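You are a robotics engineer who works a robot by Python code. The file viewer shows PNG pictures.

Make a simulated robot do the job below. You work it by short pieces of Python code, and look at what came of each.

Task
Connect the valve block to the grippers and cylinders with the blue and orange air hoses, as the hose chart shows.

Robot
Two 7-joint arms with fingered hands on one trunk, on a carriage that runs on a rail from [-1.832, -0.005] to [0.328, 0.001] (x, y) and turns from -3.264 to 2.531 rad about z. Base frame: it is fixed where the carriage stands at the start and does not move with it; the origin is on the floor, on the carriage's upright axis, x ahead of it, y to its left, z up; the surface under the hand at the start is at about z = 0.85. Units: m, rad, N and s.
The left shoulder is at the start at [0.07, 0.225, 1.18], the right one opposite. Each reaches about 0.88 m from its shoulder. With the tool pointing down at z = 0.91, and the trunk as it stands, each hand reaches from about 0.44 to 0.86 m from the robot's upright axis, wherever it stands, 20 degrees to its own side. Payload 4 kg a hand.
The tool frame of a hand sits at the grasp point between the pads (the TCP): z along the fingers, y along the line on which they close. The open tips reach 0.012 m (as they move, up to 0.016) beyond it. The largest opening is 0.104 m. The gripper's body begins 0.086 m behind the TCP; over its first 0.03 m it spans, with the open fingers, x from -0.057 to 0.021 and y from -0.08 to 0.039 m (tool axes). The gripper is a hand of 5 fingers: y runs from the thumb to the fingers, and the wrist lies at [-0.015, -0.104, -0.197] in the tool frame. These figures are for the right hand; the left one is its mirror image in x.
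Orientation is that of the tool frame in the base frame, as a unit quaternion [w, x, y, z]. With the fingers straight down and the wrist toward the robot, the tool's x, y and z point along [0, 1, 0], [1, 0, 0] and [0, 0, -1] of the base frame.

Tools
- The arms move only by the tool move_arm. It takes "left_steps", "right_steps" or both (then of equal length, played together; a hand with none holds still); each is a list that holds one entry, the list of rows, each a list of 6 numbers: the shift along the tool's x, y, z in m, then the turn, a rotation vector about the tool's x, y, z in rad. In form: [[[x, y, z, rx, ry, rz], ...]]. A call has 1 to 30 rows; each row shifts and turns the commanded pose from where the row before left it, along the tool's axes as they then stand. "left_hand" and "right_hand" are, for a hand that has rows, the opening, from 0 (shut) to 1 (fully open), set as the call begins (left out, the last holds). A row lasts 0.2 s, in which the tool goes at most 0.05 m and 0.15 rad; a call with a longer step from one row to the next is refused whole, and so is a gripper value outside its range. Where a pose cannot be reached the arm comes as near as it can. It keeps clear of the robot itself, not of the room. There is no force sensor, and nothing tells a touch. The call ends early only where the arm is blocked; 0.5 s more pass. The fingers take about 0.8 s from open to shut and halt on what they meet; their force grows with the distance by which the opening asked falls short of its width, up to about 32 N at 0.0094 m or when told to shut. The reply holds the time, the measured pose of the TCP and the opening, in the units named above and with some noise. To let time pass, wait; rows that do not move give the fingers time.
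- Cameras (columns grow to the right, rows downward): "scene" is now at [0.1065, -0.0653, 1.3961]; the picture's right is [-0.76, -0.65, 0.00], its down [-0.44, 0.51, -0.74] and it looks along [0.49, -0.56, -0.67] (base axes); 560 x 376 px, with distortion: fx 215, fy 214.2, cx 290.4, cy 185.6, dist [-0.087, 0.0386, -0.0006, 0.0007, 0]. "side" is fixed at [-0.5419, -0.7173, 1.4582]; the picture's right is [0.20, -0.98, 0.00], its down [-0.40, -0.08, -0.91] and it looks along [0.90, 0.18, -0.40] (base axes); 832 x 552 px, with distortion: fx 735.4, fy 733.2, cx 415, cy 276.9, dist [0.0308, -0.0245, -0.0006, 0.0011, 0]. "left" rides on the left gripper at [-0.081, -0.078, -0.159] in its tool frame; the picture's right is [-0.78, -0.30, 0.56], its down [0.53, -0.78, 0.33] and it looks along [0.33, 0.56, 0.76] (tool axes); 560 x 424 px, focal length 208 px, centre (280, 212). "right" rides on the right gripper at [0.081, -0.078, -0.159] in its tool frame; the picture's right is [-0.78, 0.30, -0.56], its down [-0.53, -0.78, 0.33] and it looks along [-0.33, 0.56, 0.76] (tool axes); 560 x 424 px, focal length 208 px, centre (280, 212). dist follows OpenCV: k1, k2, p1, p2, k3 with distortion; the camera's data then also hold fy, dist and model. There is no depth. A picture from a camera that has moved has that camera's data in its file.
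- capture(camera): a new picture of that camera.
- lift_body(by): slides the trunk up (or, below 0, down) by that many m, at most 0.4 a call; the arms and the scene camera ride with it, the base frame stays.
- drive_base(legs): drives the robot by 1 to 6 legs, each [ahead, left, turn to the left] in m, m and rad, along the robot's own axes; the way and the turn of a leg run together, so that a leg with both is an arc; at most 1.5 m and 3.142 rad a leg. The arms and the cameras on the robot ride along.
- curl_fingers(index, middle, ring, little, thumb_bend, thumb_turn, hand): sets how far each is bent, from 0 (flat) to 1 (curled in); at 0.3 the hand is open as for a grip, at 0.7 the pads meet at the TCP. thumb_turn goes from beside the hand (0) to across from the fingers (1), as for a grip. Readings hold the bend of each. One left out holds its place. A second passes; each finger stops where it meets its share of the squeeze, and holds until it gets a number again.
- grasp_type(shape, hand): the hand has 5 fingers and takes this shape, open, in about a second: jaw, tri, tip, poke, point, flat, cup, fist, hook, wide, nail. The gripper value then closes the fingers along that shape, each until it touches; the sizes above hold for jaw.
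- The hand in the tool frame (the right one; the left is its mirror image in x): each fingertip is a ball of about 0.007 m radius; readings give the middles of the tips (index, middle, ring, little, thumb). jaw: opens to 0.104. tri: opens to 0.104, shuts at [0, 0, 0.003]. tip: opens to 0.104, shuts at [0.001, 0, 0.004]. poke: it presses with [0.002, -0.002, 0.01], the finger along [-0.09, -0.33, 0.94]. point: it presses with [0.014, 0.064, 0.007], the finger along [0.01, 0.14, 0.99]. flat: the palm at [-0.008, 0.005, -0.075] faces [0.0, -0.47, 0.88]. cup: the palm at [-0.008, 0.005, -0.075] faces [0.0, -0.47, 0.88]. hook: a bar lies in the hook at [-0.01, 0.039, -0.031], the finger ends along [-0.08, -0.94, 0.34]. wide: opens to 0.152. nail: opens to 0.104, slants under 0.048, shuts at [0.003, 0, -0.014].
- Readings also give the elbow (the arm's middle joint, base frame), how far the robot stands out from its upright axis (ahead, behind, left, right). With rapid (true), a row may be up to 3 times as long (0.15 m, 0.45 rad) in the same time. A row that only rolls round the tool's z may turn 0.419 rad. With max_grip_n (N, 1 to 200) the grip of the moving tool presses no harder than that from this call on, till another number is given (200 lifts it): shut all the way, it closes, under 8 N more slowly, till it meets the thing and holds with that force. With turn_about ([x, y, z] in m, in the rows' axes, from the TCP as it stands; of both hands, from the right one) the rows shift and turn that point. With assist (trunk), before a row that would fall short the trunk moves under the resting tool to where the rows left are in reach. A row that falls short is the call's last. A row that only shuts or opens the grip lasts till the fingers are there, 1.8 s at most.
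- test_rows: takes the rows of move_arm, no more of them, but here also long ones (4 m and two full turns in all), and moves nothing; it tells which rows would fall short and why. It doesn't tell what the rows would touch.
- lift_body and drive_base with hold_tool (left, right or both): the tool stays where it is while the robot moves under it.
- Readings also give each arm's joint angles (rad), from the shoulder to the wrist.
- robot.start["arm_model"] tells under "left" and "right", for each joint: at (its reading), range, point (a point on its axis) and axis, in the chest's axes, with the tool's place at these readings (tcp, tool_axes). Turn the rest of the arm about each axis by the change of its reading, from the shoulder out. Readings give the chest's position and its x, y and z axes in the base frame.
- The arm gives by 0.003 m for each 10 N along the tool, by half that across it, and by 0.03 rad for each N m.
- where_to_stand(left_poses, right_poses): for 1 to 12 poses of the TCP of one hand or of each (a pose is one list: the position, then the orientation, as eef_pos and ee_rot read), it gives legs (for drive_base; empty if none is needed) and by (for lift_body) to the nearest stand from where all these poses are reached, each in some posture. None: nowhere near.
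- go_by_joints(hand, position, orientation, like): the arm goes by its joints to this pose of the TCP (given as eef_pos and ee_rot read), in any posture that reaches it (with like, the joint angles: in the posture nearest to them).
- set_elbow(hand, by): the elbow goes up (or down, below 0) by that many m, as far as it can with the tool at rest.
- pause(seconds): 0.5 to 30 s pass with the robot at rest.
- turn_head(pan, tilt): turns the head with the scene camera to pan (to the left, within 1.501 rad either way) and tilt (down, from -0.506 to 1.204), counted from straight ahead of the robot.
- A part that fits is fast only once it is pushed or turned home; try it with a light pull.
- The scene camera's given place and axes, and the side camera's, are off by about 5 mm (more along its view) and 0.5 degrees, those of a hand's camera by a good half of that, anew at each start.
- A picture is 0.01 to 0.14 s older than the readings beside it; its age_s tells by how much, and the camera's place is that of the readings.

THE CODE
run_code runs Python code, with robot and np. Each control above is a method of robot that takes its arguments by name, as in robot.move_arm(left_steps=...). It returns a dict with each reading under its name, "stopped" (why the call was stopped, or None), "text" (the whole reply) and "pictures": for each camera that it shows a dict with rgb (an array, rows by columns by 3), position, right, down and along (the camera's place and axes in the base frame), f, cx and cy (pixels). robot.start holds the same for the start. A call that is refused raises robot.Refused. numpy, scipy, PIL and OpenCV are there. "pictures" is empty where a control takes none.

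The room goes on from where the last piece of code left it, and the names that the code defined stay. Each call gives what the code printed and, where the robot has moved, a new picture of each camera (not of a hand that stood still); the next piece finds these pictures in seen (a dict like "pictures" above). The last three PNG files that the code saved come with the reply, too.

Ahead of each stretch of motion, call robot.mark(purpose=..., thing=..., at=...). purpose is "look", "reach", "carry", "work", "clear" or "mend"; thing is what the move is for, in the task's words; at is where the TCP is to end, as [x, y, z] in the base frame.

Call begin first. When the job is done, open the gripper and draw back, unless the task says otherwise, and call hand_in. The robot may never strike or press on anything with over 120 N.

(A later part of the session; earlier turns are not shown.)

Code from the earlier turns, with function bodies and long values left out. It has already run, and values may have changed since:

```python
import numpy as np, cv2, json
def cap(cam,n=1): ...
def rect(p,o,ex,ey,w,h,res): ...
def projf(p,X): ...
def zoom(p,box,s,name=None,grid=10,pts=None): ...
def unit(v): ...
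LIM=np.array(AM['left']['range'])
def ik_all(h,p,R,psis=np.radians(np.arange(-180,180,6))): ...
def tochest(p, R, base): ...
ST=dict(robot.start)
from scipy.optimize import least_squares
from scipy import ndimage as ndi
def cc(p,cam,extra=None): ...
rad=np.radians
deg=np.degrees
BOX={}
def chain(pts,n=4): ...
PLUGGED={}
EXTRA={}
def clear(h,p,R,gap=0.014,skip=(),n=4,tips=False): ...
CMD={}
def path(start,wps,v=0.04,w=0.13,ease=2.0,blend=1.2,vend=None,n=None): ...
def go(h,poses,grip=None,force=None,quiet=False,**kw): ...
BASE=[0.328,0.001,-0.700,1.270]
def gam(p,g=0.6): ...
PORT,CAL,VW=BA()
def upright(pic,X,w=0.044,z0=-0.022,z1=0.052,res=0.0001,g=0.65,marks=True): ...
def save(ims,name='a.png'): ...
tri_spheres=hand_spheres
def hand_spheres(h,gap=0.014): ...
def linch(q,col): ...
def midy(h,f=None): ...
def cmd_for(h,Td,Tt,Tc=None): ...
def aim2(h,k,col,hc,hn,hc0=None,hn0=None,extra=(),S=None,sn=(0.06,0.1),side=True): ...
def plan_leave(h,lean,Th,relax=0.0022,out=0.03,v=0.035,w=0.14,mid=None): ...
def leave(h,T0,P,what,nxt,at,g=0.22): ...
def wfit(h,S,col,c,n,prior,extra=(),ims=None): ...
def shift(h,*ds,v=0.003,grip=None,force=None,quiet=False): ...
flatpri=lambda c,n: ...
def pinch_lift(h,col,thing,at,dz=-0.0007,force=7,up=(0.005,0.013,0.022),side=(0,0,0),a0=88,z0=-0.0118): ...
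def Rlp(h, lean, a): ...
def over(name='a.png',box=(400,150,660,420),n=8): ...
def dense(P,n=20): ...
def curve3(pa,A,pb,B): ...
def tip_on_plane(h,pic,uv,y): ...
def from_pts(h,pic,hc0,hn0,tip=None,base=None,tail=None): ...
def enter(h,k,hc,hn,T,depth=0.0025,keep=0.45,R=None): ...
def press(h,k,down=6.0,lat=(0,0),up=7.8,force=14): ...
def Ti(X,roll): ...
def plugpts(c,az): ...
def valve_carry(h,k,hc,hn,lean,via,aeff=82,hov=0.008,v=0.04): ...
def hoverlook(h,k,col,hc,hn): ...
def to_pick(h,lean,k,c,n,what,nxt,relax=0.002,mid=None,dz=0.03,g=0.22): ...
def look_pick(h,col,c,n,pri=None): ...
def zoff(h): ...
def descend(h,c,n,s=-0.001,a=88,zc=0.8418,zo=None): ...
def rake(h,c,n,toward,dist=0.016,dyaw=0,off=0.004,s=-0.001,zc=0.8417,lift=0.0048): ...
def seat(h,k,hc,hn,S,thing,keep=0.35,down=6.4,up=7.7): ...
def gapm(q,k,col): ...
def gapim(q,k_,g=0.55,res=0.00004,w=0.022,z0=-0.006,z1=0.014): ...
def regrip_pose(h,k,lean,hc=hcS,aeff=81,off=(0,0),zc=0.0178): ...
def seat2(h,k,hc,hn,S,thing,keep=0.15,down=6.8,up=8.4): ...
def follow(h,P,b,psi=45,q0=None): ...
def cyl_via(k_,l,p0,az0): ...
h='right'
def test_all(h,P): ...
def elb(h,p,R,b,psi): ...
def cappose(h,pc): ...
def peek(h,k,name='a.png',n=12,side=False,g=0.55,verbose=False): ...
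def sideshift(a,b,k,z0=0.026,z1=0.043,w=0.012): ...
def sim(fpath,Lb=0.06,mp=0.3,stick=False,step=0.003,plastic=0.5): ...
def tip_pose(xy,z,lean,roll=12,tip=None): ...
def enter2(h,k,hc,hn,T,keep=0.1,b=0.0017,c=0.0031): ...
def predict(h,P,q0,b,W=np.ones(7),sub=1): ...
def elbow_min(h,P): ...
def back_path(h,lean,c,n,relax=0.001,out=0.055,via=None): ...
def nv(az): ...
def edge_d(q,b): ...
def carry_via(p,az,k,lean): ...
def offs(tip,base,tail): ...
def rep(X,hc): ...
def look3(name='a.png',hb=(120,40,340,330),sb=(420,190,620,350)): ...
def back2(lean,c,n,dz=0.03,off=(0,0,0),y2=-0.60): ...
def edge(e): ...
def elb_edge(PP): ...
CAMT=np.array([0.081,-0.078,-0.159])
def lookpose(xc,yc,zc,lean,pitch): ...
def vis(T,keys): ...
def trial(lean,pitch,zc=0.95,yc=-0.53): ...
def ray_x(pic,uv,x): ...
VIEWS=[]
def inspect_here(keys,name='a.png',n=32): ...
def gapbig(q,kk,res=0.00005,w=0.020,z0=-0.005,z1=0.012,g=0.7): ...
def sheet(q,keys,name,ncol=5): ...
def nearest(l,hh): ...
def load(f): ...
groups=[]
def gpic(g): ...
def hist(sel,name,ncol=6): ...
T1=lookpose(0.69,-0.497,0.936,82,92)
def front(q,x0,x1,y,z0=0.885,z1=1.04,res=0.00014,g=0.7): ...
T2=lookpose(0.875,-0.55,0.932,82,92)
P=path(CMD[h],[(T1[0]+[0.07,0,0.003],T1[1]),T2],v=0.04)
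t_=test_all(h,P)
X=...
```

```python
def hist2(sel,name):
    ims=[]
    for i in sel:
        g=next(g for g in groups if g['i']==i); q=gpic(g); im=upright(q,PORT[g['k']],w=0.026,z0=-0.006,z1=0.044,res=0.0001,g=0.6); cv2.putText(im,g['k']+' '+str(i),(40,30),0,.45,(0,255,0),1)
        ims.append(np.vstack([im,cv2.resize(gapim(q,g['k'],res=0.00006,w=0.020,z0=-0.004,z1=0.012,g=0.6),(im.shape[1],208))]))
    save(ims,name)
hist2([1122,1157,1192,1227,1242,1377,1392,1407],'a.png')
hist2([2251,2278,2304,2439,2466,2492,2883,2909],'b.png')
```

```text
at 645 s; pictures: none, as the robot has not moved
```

View /workdir/runs/start0/a.png

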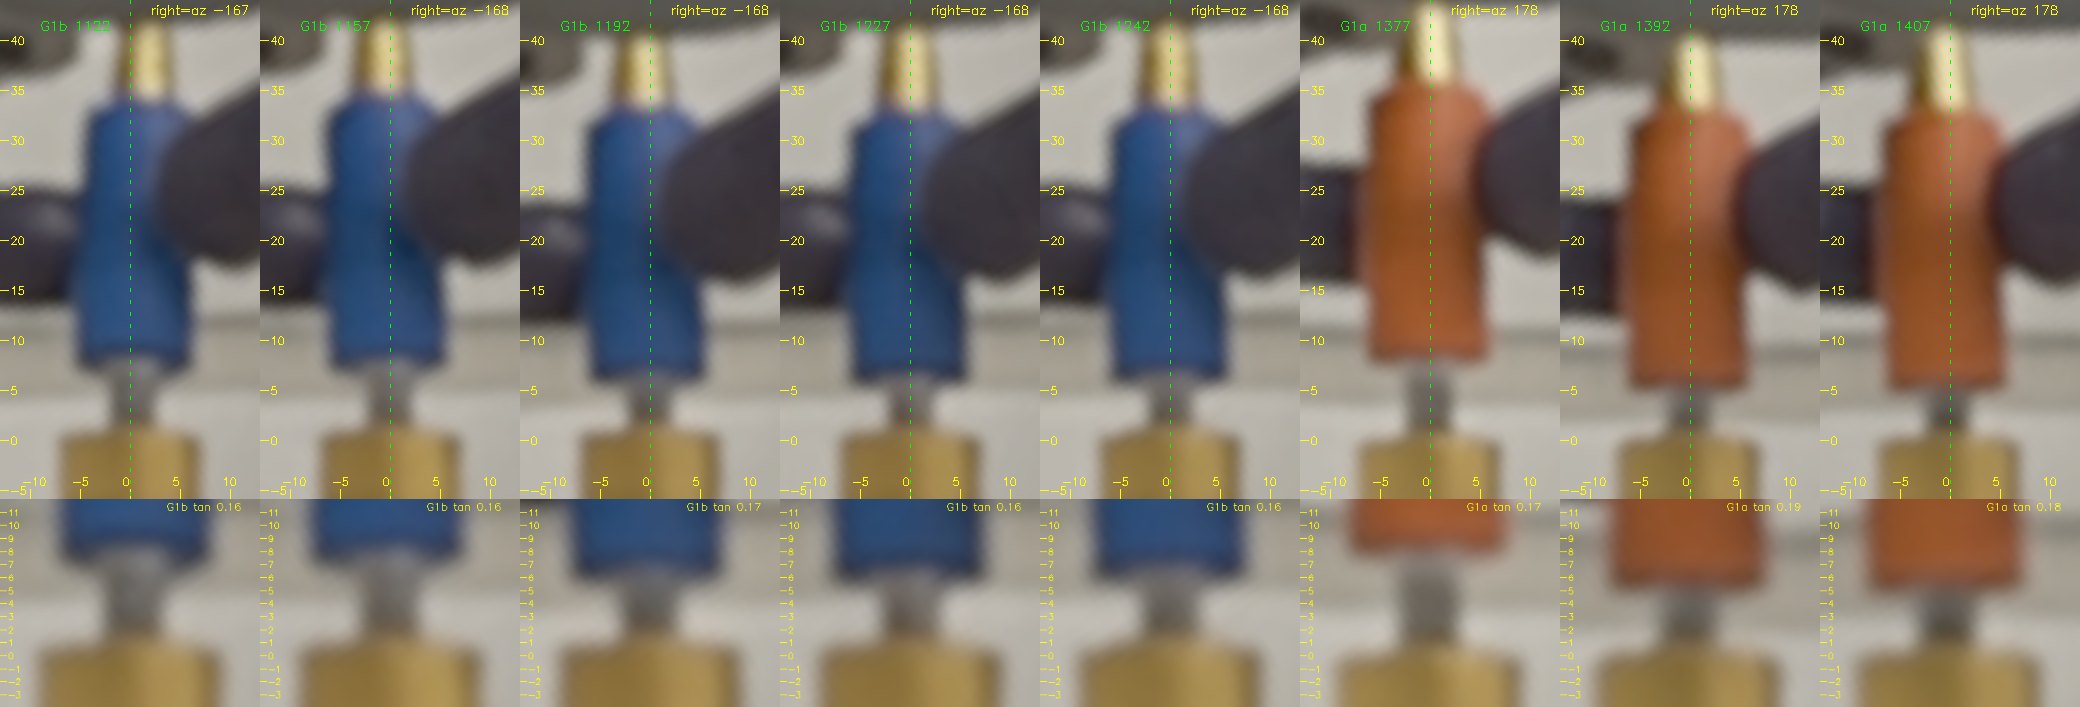

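View /workdir/runs/start0/b.png

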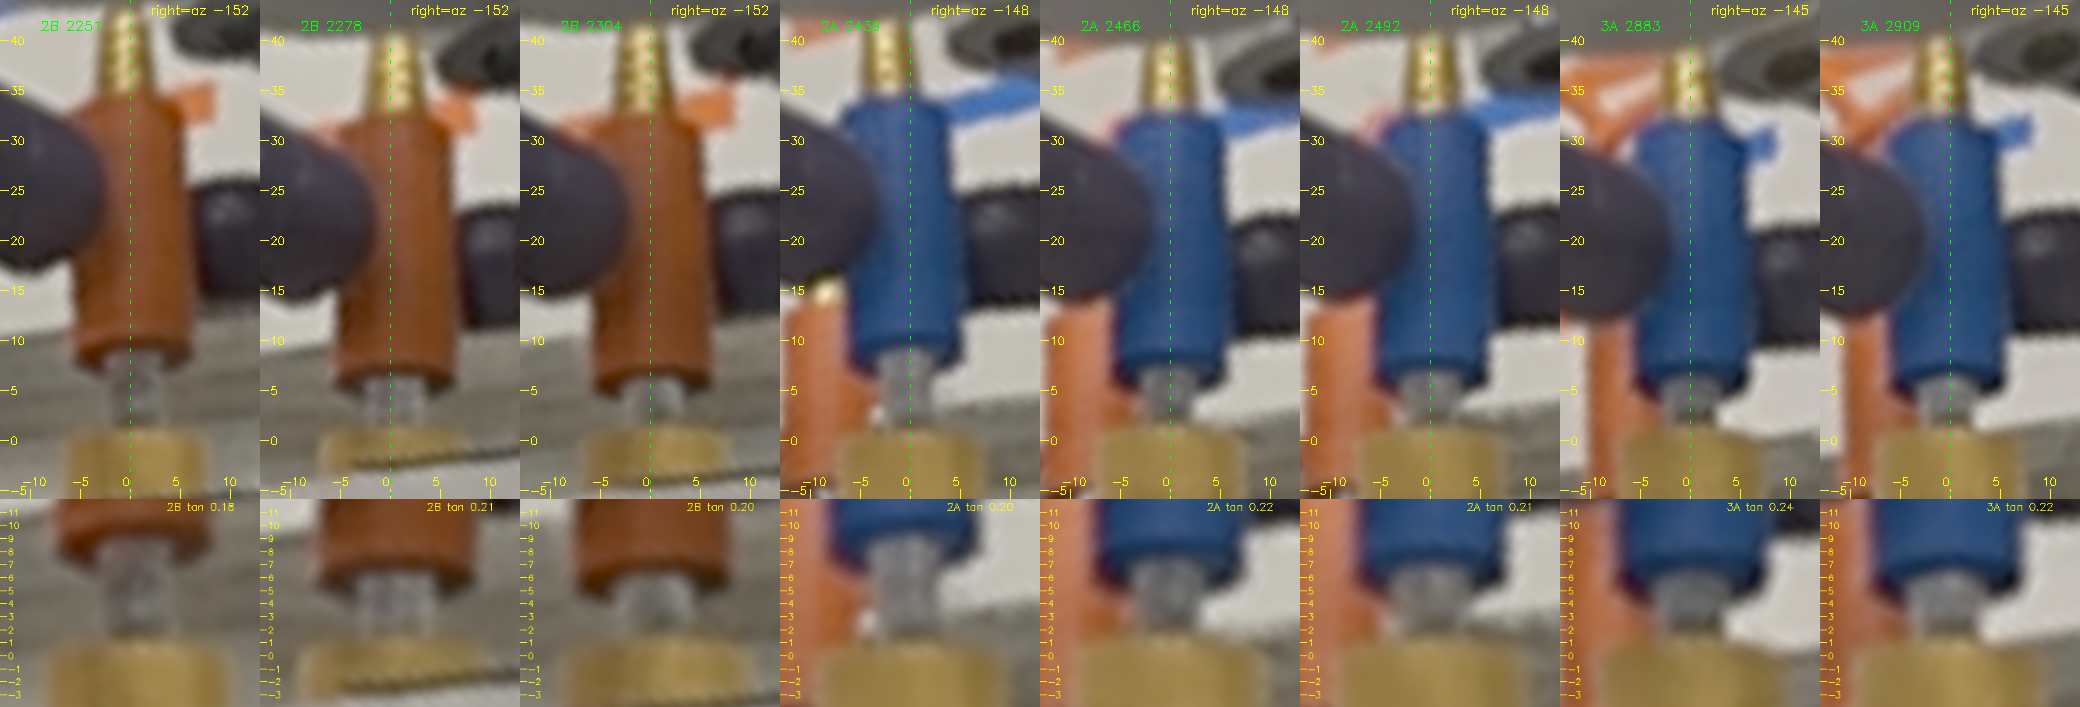

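```python
sdF=cc(cap('side',32),'side',VW['side']); scF=cc(cap('scene',32),'scene')
def cmaps(p):
    a=p['rgb'].astype(np.float32); s=a.sum(2)+20; r,g,b=[a[...,i]/s for i in range(3)]
    return np.clip((b-r+0.03)/0.22,0,1), np.clip((r-g-0.05)/0.15,0,1)
def carve(views,x0,x1,y0,y1,z0,z1,d=0.002):
    xs,ys,zs=np.arange(x0,x1,d),np.arange(y0,y1,d),np.arange(z0,z1,d); G=np.stack(np.meshgrid(xs,ys,zs,indexing='ij'),-1).reshape(-1,3)
    anyc=[];bl=[];og=[]
    for p in views:
        B_,O_=cmaps(p); uv=projf(p,G); H,W=B_.shape; ok=(uv[:,0]>1)&(uv[:,0]<W-2)&(uv[:,1]>1)&(uv[:,1]<H-2)&(((G-p['position'])@p['along'])>0.02)
        f=lambda M:ndi.map_coordinates(cv2.dilate(M,np.ones((2,2),np.uint8)) if False else M,[uv[:,1],uv[:,0]],order=1,mode='nearest')
        b,o=f(B_),f(O_); anyc.append(np.where(ok,np.maximum(b,o),np.nan)); bl.append(np.where(ok,b,np.nan)); og.append(np.where(ok,o,np.nan))
    anyc,bl,og=map(np.array,(anyc,bl,og)); n=np.isfinite(anyc).sum(0)
    sc_=np.exp(np.nanmean(np.log(anyc+0.06),0)); return G,sc_,np.nanmean(bl,0),np.nanmean(og,0),n
VV=[v['q'] for v in VIEWS]+[sdF,scF]
G,scv,bl,og,nn=carve(VV,0.60,0.82,-0.82,-0.61,0.935,1.03,0.0015)
m=(scv>0.55)&(nn>=4)&(np.maximum(bl,og)>0.42); print(m.sum())
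def topmap(G,m,bl,og,x0,x1,y0,y1,res=0.0002):
    im=np.full((int((y1-y0)/res),int((x1-x0)/res),3),255,np.uint8); idx=np.where(m)[0]; idx=idx[np.argsort(G[idx,2])]
    for i in idx:
        t=(G[i,2]-0.935)/0.09; col=(int(170*t),int(40+180*t),int(130+125*t)) if bl[i]>og[i] else (int(130+125*t),int(30+180*t),int(120*t))
        cv2.circle(im,(int((x1-G[i,0])/res),int((G[i,1]-y0)/res)),5,col,-1)
    for kk in PORT:
        u=(int((x1-PORT[kk][0])/res),int((PORT[kk][1]-y0)/res)); cv2.circle(im,u,int(0.00575/res),(0,160,0),2); cv2.putText(im,kk,(u[0]+25,u[1]-25),0,.6,(0,120,0),2)
    for x in np.arange(np.ceil(x0/0.02)*0.02,x1,0.02): cv2.putText(im,f'{x:.2f}',(int((x1-x)/res)-16,14),0,.45,(0,0,0),1)
    for y in np.arange(np.ceil(y0/0.02)*0.02,y1,0.02): cv2.putText(im,f'{y:.2f}',(2,int((y-y0)/res)+4),0,.45,(0,0,0),1)
    return im
save([topmap(G,m,bl,og,0.60,0.82,-0.82,-0.61)],'c.png')
```

```text
100782
at 645 s; pictures: c.png
```

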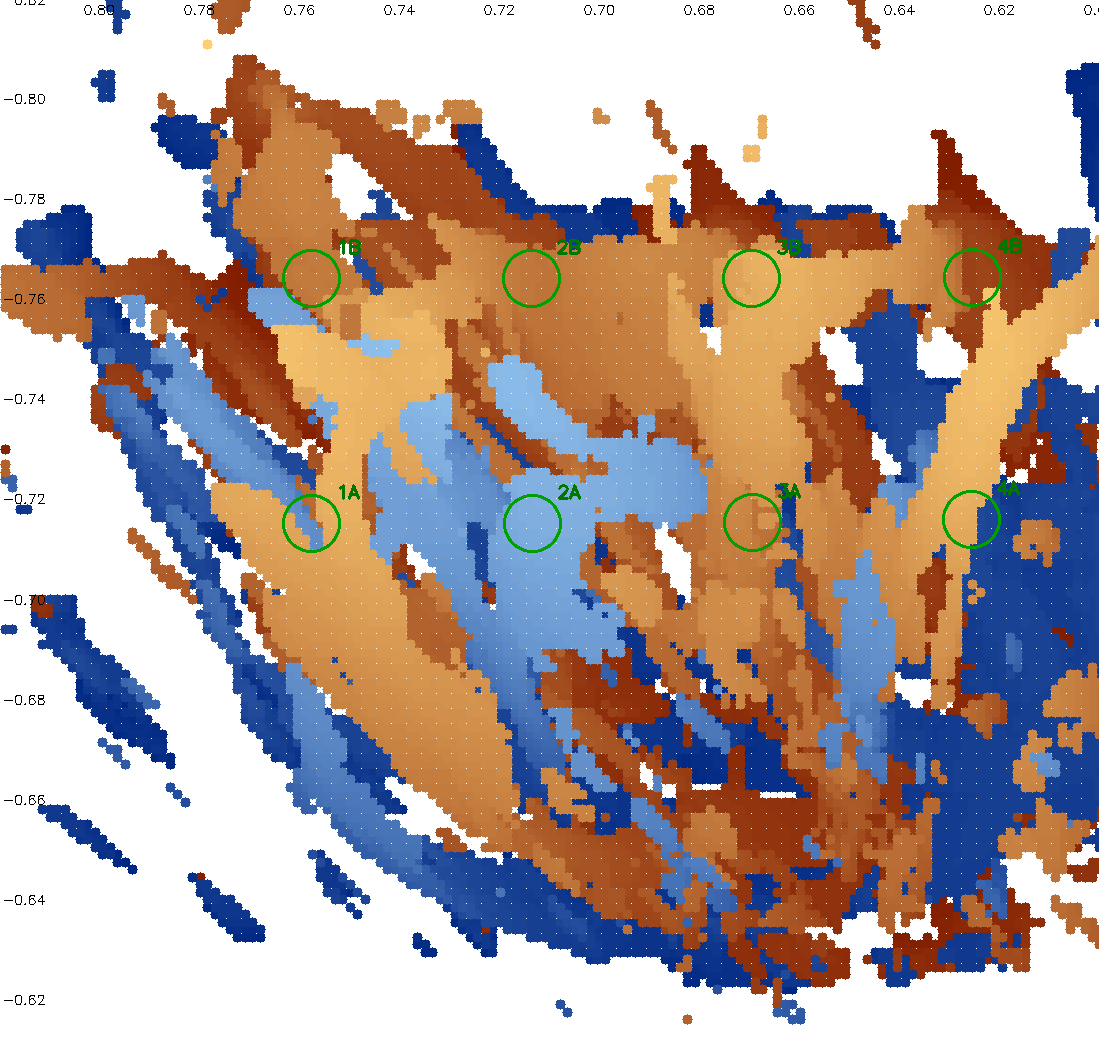

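```python
import inspect
print(ST.keys()); print(CMD[h]); print(BOX); print(EXTRA.keys(), PLUGGED); print(PORT)
sd,sc=over('a.png')
```

```text
dict_keys(['stopped', 'text', 't', 'left_eef_pos', 'left_ee_rot', 'left_finger_gap', 'left_shape', 'left_bend', 'left_fingertips', 'left_joint angles', 'left_elbow', 'right_eef_pos', 'right_ee_rot', 'right_finger_gap', 'right_shape', 'right_bend', 'right_fingertips', 'right_joint angles', 'right_elbow', 'trunk travel left (down, up)', 'robot x, y, heading', 'stands out', 'chest position', 'chest axes', 'head pan, tilt', 'pictures', 'arm_model', "right joints allow a turn about the tool's z of", "left joints allow a turn about the tool's z of", 'stopped in row 27 (right hand)'])
(array([ 0.9305, -0.7154,  1.0185]), array([[-0.0049,  0.9903, -0.1391],
       [-0.0346, -0.1392, -0.9897],
       [-0.9994,  0.    ,  0.0349]]))
{'C1': (np.float64(0.46658205609031195), np.float64(0.5125820560903119), -0.797, -0.696, 0.8487, 0.8977), 'C1rod': (np.float64(0.48458205609031196), np.float64(0.494582056090312), -0.696, -0.676, 0.8657, 0.8767), 'C1foot': (np.float64(0.46658205609031195), np.float64(0.5125820560903119), -0.696, -0.673, 0.8487, 0.8527), 'C2': (np.float64(0.39156177429619676), np.float64(0.4375617742961968), -0.797, -0.696, 0.8487, 0.8977), 'C2rod': (np.float64(0.4095617742961968), np.float64(0.4195617742961968), -0.696, -0.676, 0.8657, 0.8767), 'C2foot': (np.float64(0.39156177429619676), np.float64(0.4375617742961968), -0.696, -0.673, 0.8487, 0.8527), 'C3': (np.float64(0.31637713505358855), np.float64(0.3623771350535886), -0.797, -0.696, 0.8487, 0.8977), 'C3rod': (np.float64(0.33437713505358857), np.float64(0.3443771350535886), -0.696, -0.676, 0.8657, 0.8767), 'C3foot': (np.float64(0.31637713505358855), np.float64(0.3623771350535886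), -0.696, -0.673, 0.8487, 0.8527), 'V': (0.56, 0.78, -0.781, -0.695, 0.8487, 0.8997), 'Vs': (0.563, 0.777, -0.817, -0.781, 0.8487, 0.9077000000000001), 'Vb': (0.553, 0.787, -0.82, -0.694, 0.8487, 0.8597), 'G1': (np.float64(0.9269202913703956), np.float64(1.0129202913703956), -0.77, -0.719, 0.8487, 0.8977), 'G1jaw': (np.float64(0.9492500020952803), np.float64(0.9892500020952804), -0.719, -0.684, 0.8557, 0.8747), 'G2': (np.float64(0.8219649952313081), np.float64(0.9079649952313081), -0.77, -0.719, 0.8487, 0.8977), 'G2jaw': (np.float64(0.8445681199570876), np.float64(0.8845681199570876), -0.719, -0.684, 0.8557, 0.8747), 'chart': (0.41, 0.91, -0.87, -0.85, 0.97, 1.3), 'wallY': (0, 1.3, -1.0, -0.89, 0, 2), 'wallX': (1.19, 1.3, -1, 0.5, 0, 2), 'table': (0.165, 1.19, -0.89, -0.347, 0.7977, 0.8485)}
dict_keys([]) {'G2b': 'o', 'G2a': 'b', 'G1b': 'b', 'G1a': 'o', '1B': 'o', '1A': 'b', '2B': 'o', '2A': 'b', '3B': 'o', '3A': 'b', '4B': 'o', '4A': 'b', '5B': 'o', 'C1o': 'b', '5A': 'b', 'C1i': 'o', 'C2o': 'b', 'C2i': 'o', 'C3o': 'o', 'C3i': 'b'}
{'G1a': array([ 0.992 , -0.753 ,  0.9172]), 'G1b': array([ 0.948 , -0.7532,  0.9171]), 'G2a': array([ 0.8871, -0.7533,  0.9172]), 'G2b': array([ 0.843 , -0.7533,  0.9172]), '1A': array([ 0.7577, -0.7153,  0.9194]), '2A': array([ 0.7136, -0.7154,  0.9193]), '3A': array([ 0.6694, -0.7155,  0.9195]), '4A': array([ 0.6257, -0.7161,  0.9191]), '5A': array([ 0.5816, -0.7159,  0.9193]), '1B': array([ 0.7578, -0.7643,  0.9192]), '2B': array([ 0.7137, -0.7644,  0.9194]), '3B': array([ 0.6697, -0.7644,  0.9195]), '4B': array([ 0.6255, -0.7646,  0.9195]), '5B': array([ 0.5823, -0.7649,  0.9192]), 'C1i': array([ 0.4893, -0.724 ,  0.9173]), 'C1o': array([ 0.4896, -0.7799,  0.9174]), 'C2i': array([ 0.4143, -0.7242,  0.9175]), 'C2o': array([ 0.4145, -0.7802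,  0.9175]), 'C3i': array([ 0.3392, -0.7249,  0.9174]), 'C3o': array([ 0.3394, -0.7803,  0.9174])}
at 645 s; pictures: a.png
```

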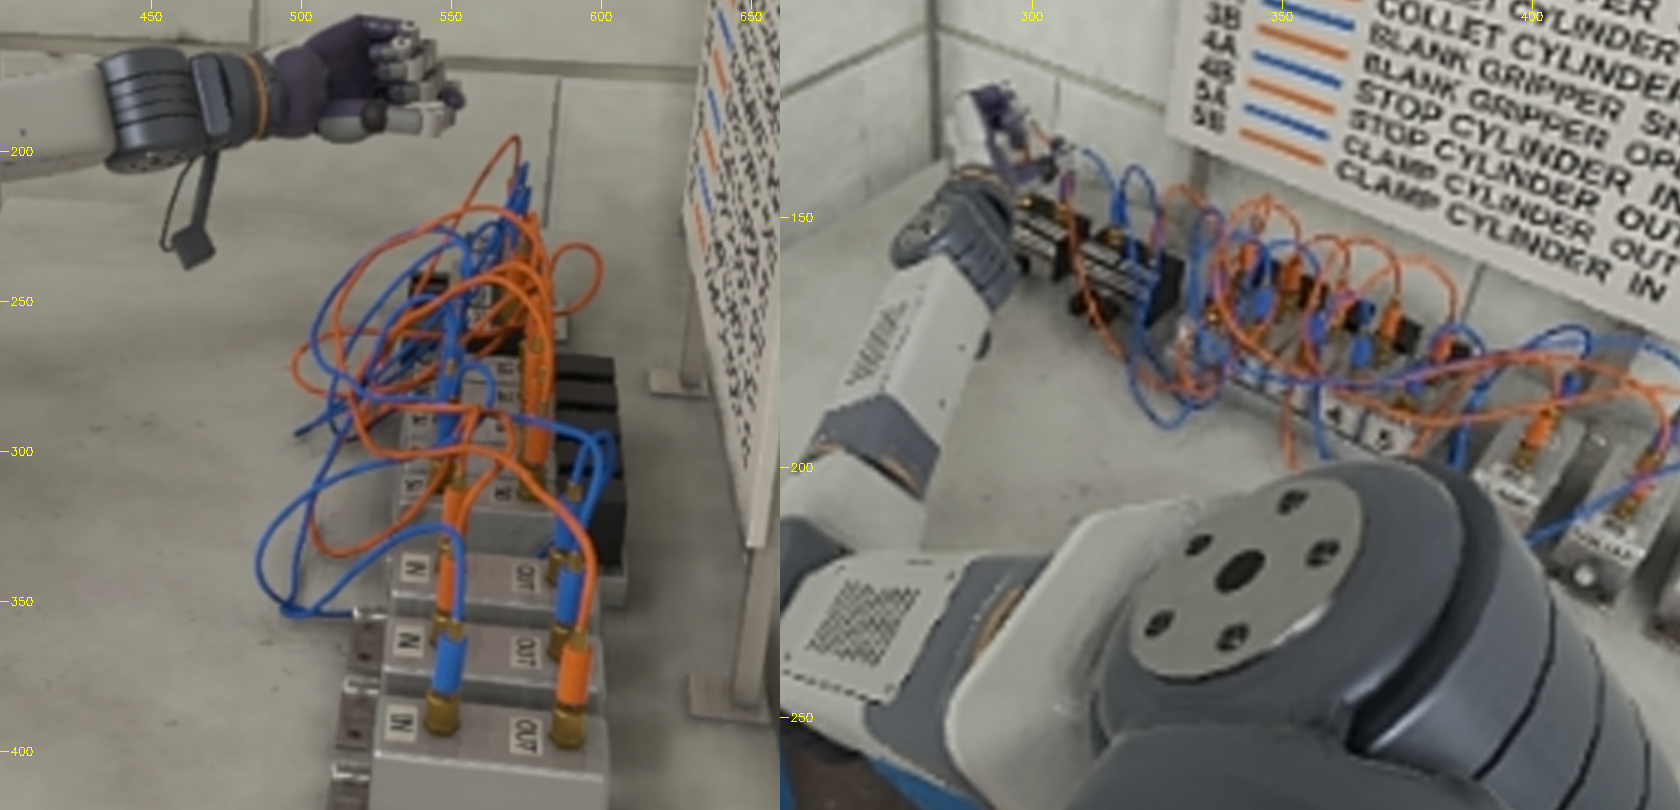

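```python
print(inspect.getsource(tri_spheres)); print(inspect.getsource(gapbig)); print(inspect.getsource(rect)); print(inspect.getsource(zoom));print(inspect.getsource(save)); print(CAMT)
S=peek(h,'G1b',name=None)
save([cv2.resize(gam(S['q'],.7),None,fx=2.6,fy=2.6,interpolation=cv2.INTER_CUBIC),S['ims'][0]],'a.png')
print(ST[h+'_bend'],ST[h+'_fingertips'])
```

```text
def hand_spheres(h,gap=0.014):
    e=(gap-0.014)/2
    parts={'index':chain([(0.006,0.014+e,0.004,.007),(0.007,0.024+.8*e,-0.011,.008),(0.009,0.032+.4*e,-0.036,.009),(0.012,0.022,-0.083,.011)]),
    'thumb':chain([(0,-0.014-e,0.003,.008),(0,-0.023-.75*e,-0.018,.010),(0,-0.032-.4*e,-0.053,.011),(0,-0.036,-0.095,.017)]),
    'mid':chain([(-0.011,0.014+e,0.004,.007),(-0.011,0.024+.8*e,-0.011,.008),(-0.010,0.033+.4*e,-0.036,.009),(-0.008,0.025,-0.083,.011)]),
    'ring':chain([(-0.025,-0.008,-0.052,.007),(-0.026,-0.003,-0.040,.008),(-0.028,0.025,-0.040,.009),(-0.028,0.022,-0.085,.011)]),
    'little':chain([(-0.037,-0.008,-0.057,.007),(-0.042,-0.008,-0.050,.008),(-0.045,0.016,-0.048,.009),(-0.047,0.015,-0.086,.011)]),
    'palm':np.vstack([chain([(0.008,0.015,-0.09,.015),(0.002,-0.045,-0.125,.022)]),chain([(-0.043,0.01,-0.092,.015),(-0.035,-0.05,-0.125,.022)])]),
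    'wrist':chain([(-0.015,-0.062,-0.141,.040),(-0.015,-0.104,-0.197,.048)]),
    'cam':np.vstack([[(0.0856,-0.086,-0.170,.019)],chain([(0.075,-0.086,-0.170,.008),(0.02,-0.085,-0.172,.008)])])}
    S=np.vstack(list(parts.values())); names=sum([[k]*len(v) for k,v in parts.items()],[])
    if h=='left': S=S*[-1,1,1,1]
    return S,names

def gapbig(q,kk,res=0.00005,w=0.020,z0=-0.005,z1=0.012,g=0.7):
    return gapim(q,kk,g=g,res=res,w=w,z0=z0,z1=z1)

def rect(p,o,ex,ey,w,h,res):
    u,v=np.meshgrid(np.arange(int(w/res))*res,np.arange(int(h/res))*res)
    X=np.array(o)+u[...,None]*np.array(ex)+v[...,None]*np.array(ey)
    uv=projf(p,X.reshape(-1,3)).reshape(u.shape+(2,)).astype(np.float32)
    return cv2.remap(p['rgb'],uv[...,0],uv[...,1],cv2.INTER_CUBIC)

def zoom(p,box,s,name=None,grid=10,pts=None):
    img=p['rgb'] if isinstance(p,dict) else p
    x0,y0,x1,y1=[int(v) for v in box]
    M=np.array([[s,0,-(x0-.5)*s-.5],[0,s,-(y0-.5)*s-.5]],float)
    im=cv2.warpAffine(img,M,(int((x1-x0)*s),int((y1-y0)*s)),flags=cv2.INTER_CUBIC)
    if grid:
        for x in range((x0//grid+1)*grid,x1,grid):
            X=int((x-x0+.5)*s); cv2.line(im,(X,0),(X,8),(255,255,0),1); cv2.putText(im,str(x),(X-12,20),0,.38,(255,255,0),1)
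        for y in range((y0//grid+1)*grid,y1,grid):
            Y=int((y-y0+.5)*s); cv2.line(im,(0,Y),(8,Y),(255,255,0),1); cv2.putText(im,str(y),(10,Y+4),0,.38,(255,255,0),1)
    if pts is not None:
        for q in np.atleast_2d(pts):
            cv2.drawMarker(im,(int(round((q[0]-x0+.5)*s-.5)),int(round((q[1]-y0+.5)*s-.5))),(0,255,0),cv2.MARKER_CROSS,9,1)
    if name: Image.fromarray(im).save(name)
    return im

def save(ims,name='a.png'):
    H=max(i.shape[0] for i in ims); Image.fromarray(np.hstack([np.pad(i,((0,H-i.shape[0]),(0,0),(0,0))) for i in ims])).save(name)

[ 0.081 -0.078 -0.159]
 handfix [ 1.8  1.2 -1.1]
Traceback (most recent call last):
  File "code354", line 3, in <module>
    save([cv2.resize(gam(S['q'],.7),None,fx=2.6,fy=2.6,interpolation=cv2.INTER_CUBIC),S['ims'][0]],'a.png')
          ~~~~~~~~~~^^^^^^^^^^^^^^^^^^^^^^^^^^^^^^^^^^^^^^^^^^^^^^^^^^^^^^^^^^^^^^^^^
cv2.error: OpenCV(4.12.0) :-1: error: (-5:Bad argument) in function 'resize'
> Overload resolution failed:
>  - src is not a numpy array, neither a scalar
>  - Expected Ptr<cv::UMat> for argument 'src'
at 645 s; pictures: none, as the robot has not moved
```

```python
save([cv2.resize(gam(S['q'],.7)['rgb'],None,fx=2.4,fy=2.4,interpolation=cv2.INTER_CUBIC),S['ims'][0]],'a.png')
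print(ST[h+'_bend'],ST[h+'_fingertips'])
print(len(VIEWS), [ (v.keys() if isinstance(v,dict) else type(v)) for v in (VIEWS if isinstance(VIEWS,list) else VIEWS.values())][:2])
```

```text
[0.71, 0.93, 0.95, 0.96, 0.5, 1.0] [[0.0016, 0.0194, -0.0137], [-0.0086, -0.004, -0.047], [-0.0253, -0.0076, -0.0561], [-0.0365, -0.0088, -0.0611], [0.0031, -0.0202, -0.0144]]
4 [dict_keys(['right', 'd', 'side', 'T', 'q', 'ims']), dict_keys(['right', 'd', 'side', 'T', 'q', 'ims'])]
at 645 s; pictures: a.png
```

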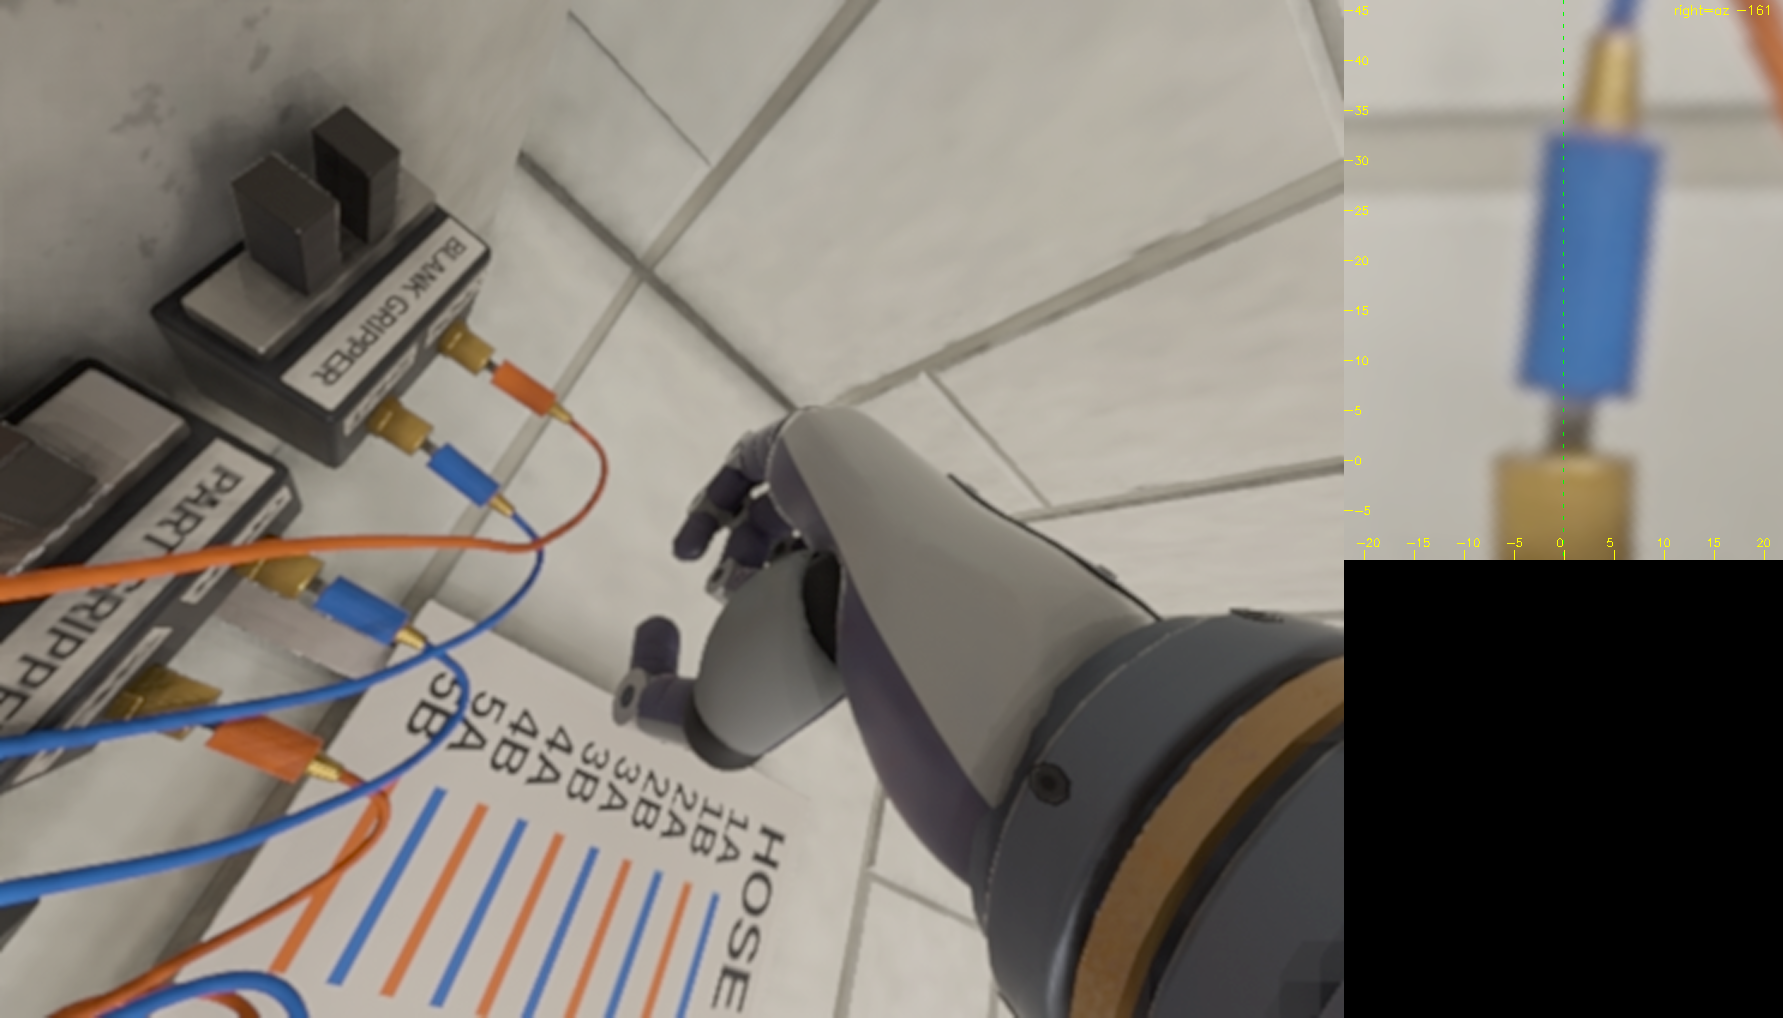

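```python
VL=VIEWS if isinstance(VIEWS,list) else list(VIEWS.values())
for v in VL: print(v['q']['position'])
for k in ['G1b','1A','1B','2A','2B','3A']:
    print(k)
    for pitch in (10,20,30,45,60):
        row=[]
        for lean in (30,45,60,75,90,105,120,135,150,165):
            R=Rlp(h,lean,pitch); p=PORT[k]+[0,0,0.037]-R@np.array([0,0,0.004])
            so=ik_all(h,*tochest(p,R,BASE),psis=rad(np.arange(-30,150,5.)))
            row.append(len(so))
        print('  ',pitch,row)
Sc=cc(cap('scene',10),'scene')
uv=projf(Sc,PORT['G1b'])[0]; us=projf(S['side'],PORT['G1b'])[0]
save([zoom(gam(S['side'],.8),(us[0]-50,us[1]-60,us[0]+30,us[1]+25),9,pts=[us]),zoom(gam(Sc,.8),(uv[0]-25,uv[1]-30,uv[0]+45,uv[1]+45),10,pts=[uv])],'a.png')
```

```text
[ 0.5421 -0.5257  0.961 ]
[ 0.6026 -0.5199  0.9379]
[ 0.6923 -0.4986  0.9397]
[ 0.8776 -0.5518  0.9357]
G1b
   10 [64, 57, 43, 64, 0, 0, 0, 0, 0, 0]
   20 [0, 56, 50, 57, 63, 66, 0, 0, 0, 0]
   30 [0, 54, 55, 47, 63, 63, 66, 0, 0, 0]
   45 [0, 0, 59, 50, 53, 67, 69, 68, 0, 0]
   60 [0, 0, 54, 56, 34, 61, 71, 62, 0, 0]
1A
   10 [84, 81, 74, 85, 91, 91, 90, 90, 91, 0]
   20 [79, 81, 75, 79, 91, 91, 91, 93, 88, 76]
   30 [78, 80, 72, 79, 86, 95, 96, 96, 89, 87]
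   45 [58, 78, 71, 65, 75, 89, 92, 94, 93, 89]
   60 [54, 58, 71, 47, 44, 78, 84, 87, 100, 94]
1B
   10 [83, 77, 72, 92, 93, 92, 94, 0, 0, 0]
   20 [81, 79, 74, 80, 92, 93, 93, 94, 0, 0]
   30 [78, 81, 73, 80, 94, 94, 95, 94, 97, 0]
   45 [58, 79, 74, 70, 85, 98, 96, 95, 99, 0]
   60 [48, 57, 75, 49, 54, 89, 95, 99, 99, 51]
2A
   10 [82, 77, 79, 94, 93, 93, 91, 84, 81, 60]
   20 [81, 80, 76, 85, 94, 93, 93, 86, 82, 78]
   30 [78, 79, 72, 79, 85, 96, 97, 94, 85, 79]
   45 [78, 75, 67, 58, 70, 79, 84, 93, 89, 87]
   60 [59, 73, 67, 44, 54, 74, 76, 79, 97, 89]
2B
   10 [83, 74, 76, 93, 92, 92, 94, 102, 0, 0]
   20 [82, 79, 77, 85, 93, 93, 95, 94, 98, 0]
   30 [78, 80, 73, 83, 94, 96, 96, 97, 98, 0]
   45 [77, 77, 71, 68, 82, 94, 94, 99, 100, 108]
   60 [57, 71, 71, 46, 68, 79, 85, 99, 99, 83]
3A
   10 [85, 77, 79, 93, 94, 93, 84, 80, 73, 66]
   20 [81, 77, 73, 81, 94, 95, 90, 84, 78, 69]
   30 [78, 77, 69, 71, 78, 83, 97, 88, 83, 71]
   45 [72, 71, 59, 54, 67, 70, 72, 75, 87, 81]
   60 [77, 71, 61, 40, 61, 66, 67, 67, 81, 83]
at 645 s; pictures: a.png
```

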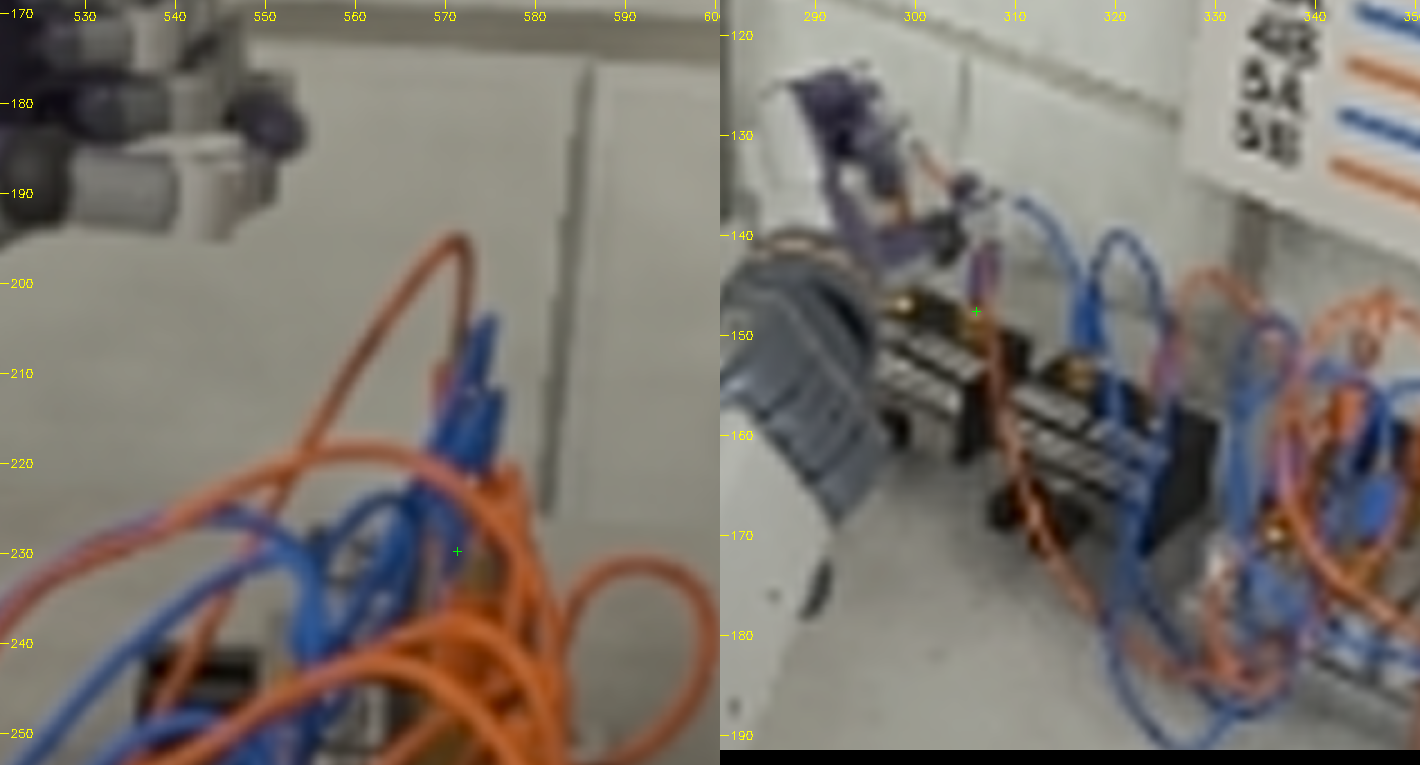

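```python
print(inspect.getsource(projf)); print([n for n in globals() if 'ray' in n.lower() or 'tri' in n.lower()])
def rayof(q,uv):
    # numeric inverse of projf
    uv=np.array(uv,float); d0=q['along']+q['right']*(uv[0]-q['cx'])/q['f']+q['down']*(uv[1]-q['cy'])/q['f']
    def f(x): return projf(q,q['position']+0.3*(d0+q['right']*x[0]+q['down']*x[1]))[0]-uv
    x=least_squares(f,[0,0]).x; return unit(d0+q['right']*x[0]+q['down']*x[1])
def dens(P,n=20):
    P=np.array(P,float); return np.vstack([np.linspace(P[i],P[i+1],n,endpoint=False) for i in range(len(P)-1)]+[P[-1:]])
def curve3(qa,A,qb,B,t0=0.08,t1=0.40):
    B=dens(B); out=[]
    for uv in A:
        d=rayof(qa,uv); ts=np.arange(t0,t1,0.0005); X=qa['position']+ts[:,None]*d; U=projf(qb,X)
        D=np.linalg.norm(U[:,None]-B[None],axis=2).min(1)
        loc=[i for i in range(1,len(D)-1) if D[i]<=D[i-1] and D[i]<D[i+1] and D[i]<2.0]
        out.append([(X[i].round(4),round(D[i],1)) for i in loc])
    return out
sp=lambda L:[(570+(X-445)/9,230+(Y-553)/9) for X,Y in L]
hp=lambda L:[((X+.5)/2.4-.5,(Y+.5)/2.4-.5) for X,Y in L]
for o in curve3(S['q'],hp([(572,420),(600,452),(603,480),(585,515),(540,543),(480,545),(400,542),(300,548),(200,558),(100,572),(0,588)]),S['side'],sp([(462,380),(465,330),(468,270),(457,237),(430,255),(390,310),(345,380),(310,445),(270,510),(240,570),(205,640),(165,700)])): print(o)
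print()
for o in curve3(S['q'],hp([(515,512),(538,548),(535,580),(500,615),(440,650),(350,685),(250,708),(100,735),(0,750)]),S['side'],sp([(480,420),(488,360),(490,320),(478,345),(455,385),(435,440),(420,480),(395,540),(370,600)])): print(o)
```

```text
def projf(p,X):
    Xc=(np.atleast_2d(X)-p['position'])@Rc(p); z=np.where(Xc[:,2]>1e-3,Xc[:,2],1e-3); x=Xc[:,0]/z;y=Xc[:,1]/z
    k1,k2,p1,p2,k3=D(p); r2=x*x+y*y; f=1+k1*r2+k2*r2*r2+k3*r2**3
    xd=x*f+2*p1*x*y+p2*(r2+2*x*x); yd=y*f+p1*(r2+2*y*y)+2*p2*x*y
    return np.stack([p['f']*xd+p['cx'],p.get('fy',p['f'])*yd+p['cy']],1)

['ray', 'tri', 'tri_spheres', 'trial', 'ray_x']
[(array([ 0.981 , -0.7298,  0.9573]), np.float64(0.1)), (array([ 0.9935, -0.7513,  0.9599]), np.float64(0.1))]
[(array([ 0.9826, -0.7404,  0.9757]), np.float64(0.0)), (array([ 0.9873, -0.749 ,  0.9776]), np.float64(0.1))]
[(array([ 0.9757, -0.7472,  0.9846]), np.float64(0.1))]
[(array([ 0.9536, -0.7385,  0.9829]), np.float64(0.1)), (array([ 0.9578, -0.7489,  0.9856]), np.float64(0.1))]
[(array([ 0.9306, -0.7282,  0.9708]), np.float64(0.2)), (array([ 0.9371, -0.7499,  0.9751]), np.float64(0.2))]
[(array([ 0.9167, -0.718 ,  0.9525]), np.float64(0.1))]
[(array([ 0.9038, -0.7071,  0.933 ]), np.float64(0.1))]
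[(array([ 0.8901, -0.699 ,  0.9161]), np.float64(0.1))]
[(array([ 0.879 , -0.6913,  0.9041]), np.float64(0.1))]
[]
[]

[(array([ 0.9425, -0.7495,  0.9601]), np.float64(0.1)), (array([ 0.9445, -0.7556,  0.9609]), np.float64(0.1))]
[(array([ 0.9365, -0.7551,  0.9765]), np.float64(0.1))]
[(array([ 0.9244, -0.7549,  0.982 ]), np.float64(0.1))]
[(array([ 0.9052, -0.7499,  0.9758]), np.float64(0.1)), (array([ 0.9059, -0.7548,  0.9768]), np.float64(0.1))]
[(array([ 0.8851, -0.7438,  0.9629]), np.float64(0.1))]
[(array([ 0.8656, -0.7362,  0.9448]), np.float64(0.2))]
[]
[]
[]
at 645 s; pictures: none, as the robot has not moved
```

```python
print(LIM)
_hs_old=hand_spheres
def hand_spheres(h,gap=0.014):
    if SHAPE=='nail': return _hs_old(h,gap)
    S_,names=tri_spheres(h,gap); keep=[i for i,n in enumerate(names) if n!='mid']
    m=chain([(-0.0095,-0.004,-0.047,.007),(-0.010,0.002,-0.035,.008),(-0.010,0.030,-0.034,.009),(-0.008,0.025,-0.083,.011)])
    return np.vstack([S_[keep],m]),[names[i] for i in keep]+['mid']*len(m)
SHAPE='tip'
HOSE={'oG1a':dens([(0.9935,-0.7513,0.9599),(0.9873,-0.749,0.9776),(0.9757,-0.7472,0.9846),(0.9536,-0.7385,0.9829),(0.9306,-0.7282,0.9708),(0.9167,-0.718,0.9525),(0.9038,-0.7071,0.933),(0.8901,-0.699,0.9161),(0.879,-0.6913,0.9041)],6),
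      'bG1b':dens([(0.9435,-0.7556,0.963),(0.9365,-0.7551,0.9765),(0.9244,-0.7549,0.982),(0.9052,-0.7499,0.9758),(0.8851,-0.7438,0.9629),(0.8656,-0.7362,0.9448)],6)}
def hoseclear(p,R,gap=0.014,keys=None):
    S_,names=hand_spheres(h,gap); X=S_[:,:3]@R.T+p; out=[]
    for k,pts in HOSE.items():
        if keys and k not in keys: continue
        d=np.linalg.norm(X[:,None]-pts[None],axis=2).min(1)-S_[:,3]-0.0015; i=d.argmin(); out.append((round(float(d[i])*1e3,1),k,names[i]))
    return sorted(out)
TIPC=np.array([0.002,0,0.004])
tail=np.array([0.9438,-0.7555,0.9171+0.040])
for lean,pitch in [(60,75),(65,75),(70,75),(75,75),(65,82),(70,82)]:
    R=Rlp(h,lean,pitch); p=tail-R@TIPC; u=np.array([np.cos(rad(lean)),np.sin(rad(lean)),0])
    so=ik_all(h,*tochest(p,R,BASE),psis=rad(np.arange(0,90,10.)))
    print(lean,pitch,[hoseclear(p+u*d,R,0.016)[0] for d in (0,0.015,0.03,0.045)],clear(h,p,R,0.016,('G1b',),2),[(round(deg(s[2])),s[0].round(2).tolist()) for s in so if s[0][6]<-1][1:5:3])
```

```text
[[-1.1519  2.9671]
 [-0.4014  2.5656]
 [-2.5656  2.5656]
 [ 0.0349  2.5133]
 [-2.8623  2.8623]
 [-2.0071  2.0071]
 [-3.002   3.002 ]]
60 75 [(-5.3, 'oG1a', 'thumb'), (2.7, 'oG1a', 'thumb'), (10.2, 'oG1a', 'thumb'), (22.1, 'oG1a', 'thumb')] [(-0.0019, 'G1a', 'index'), (0.0288, 'G2a', 'thumb')] [(40, [0.68, 0.81, -0.06, 0.57, 2.38, 1.01, -2.95]), (70, [0.75, 0.95, -0.62, 0.57, 2.81, 1.09, -2.8])]
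65 75 [(-7.4, 'oG1a', 'thumb'), (0.3, 'oG1a', 'thumb'), (8.2, 'oG1a', 'thumb'), (19.8, 'oG1a', 'thumb')] [(0.0003, 'G1a', 'index'), (0.028, 'G2a', 'thumb')] [(60, [0.56, 0.94, -0.29, 0.73, 2.67, 1.04, -2.91])]
70 75 [(-8.2, 'oG1a', 'thumb'), (-2.0, 'oG1a', 'thumb'), (5.8, 'oG1a', 'thumb'), (16.9, 'oG1a', 'thumb')] [(0.0026, 'G1a', 'index'), (0.0274, 'G2a', 'thumb')] [(70, [0.45, 1.02, -0.36, 0.85, 2.79, 1.02, -2.87])]
75 75 [(-7.0, 'oG1a', 'thumb'), (-4.2, 'oG1a', 'thumb'), (3.2, 'oG1a', 'thumb'), (13.9, 'oG1a', 'thumb')] [(0.0049, 'G1a', 'index'), (0.0265, 'G2a', 'thumb')] [(70, [0.32, 1.04, -0.24, 0.95, 2.78, 0.96, -2.9])]
65 82 [(-5.4, 'oG1a', 'thumb'), (1.3, 'oG1a', 'thumb'), (8.4, 'oG1a', 'thumb'), (20.1, 'oG1a', 'thumb')] [(-0.0012, 'G1a', 'index'), (0.0281, 'G2a', 'thumb')] [(40, [0.57, 0.79, 0.02, 0.65, 2.25, 0.96, -2.96]), (70, [0.63, 0.95, -0.53, 0.65, 2.66, 1.07, -2.8])]
70 82 [(-7.0, 'oG1a', 'thumb'), (-1.0, 'oG1a', 'thumb'), (6.0, 'oG1a', 'thumb'), (17.1, 'oG1a', 'thumb')] [(0.0018, 'G1a', 'index'), (0.0275, 'G2a', 'thumb')] [(60, [0.45, 0.92, -0.21, 0.79, 2.52, 0.99, -2.9])]
at 645 s; pictures: none, as the robot has not moved
```

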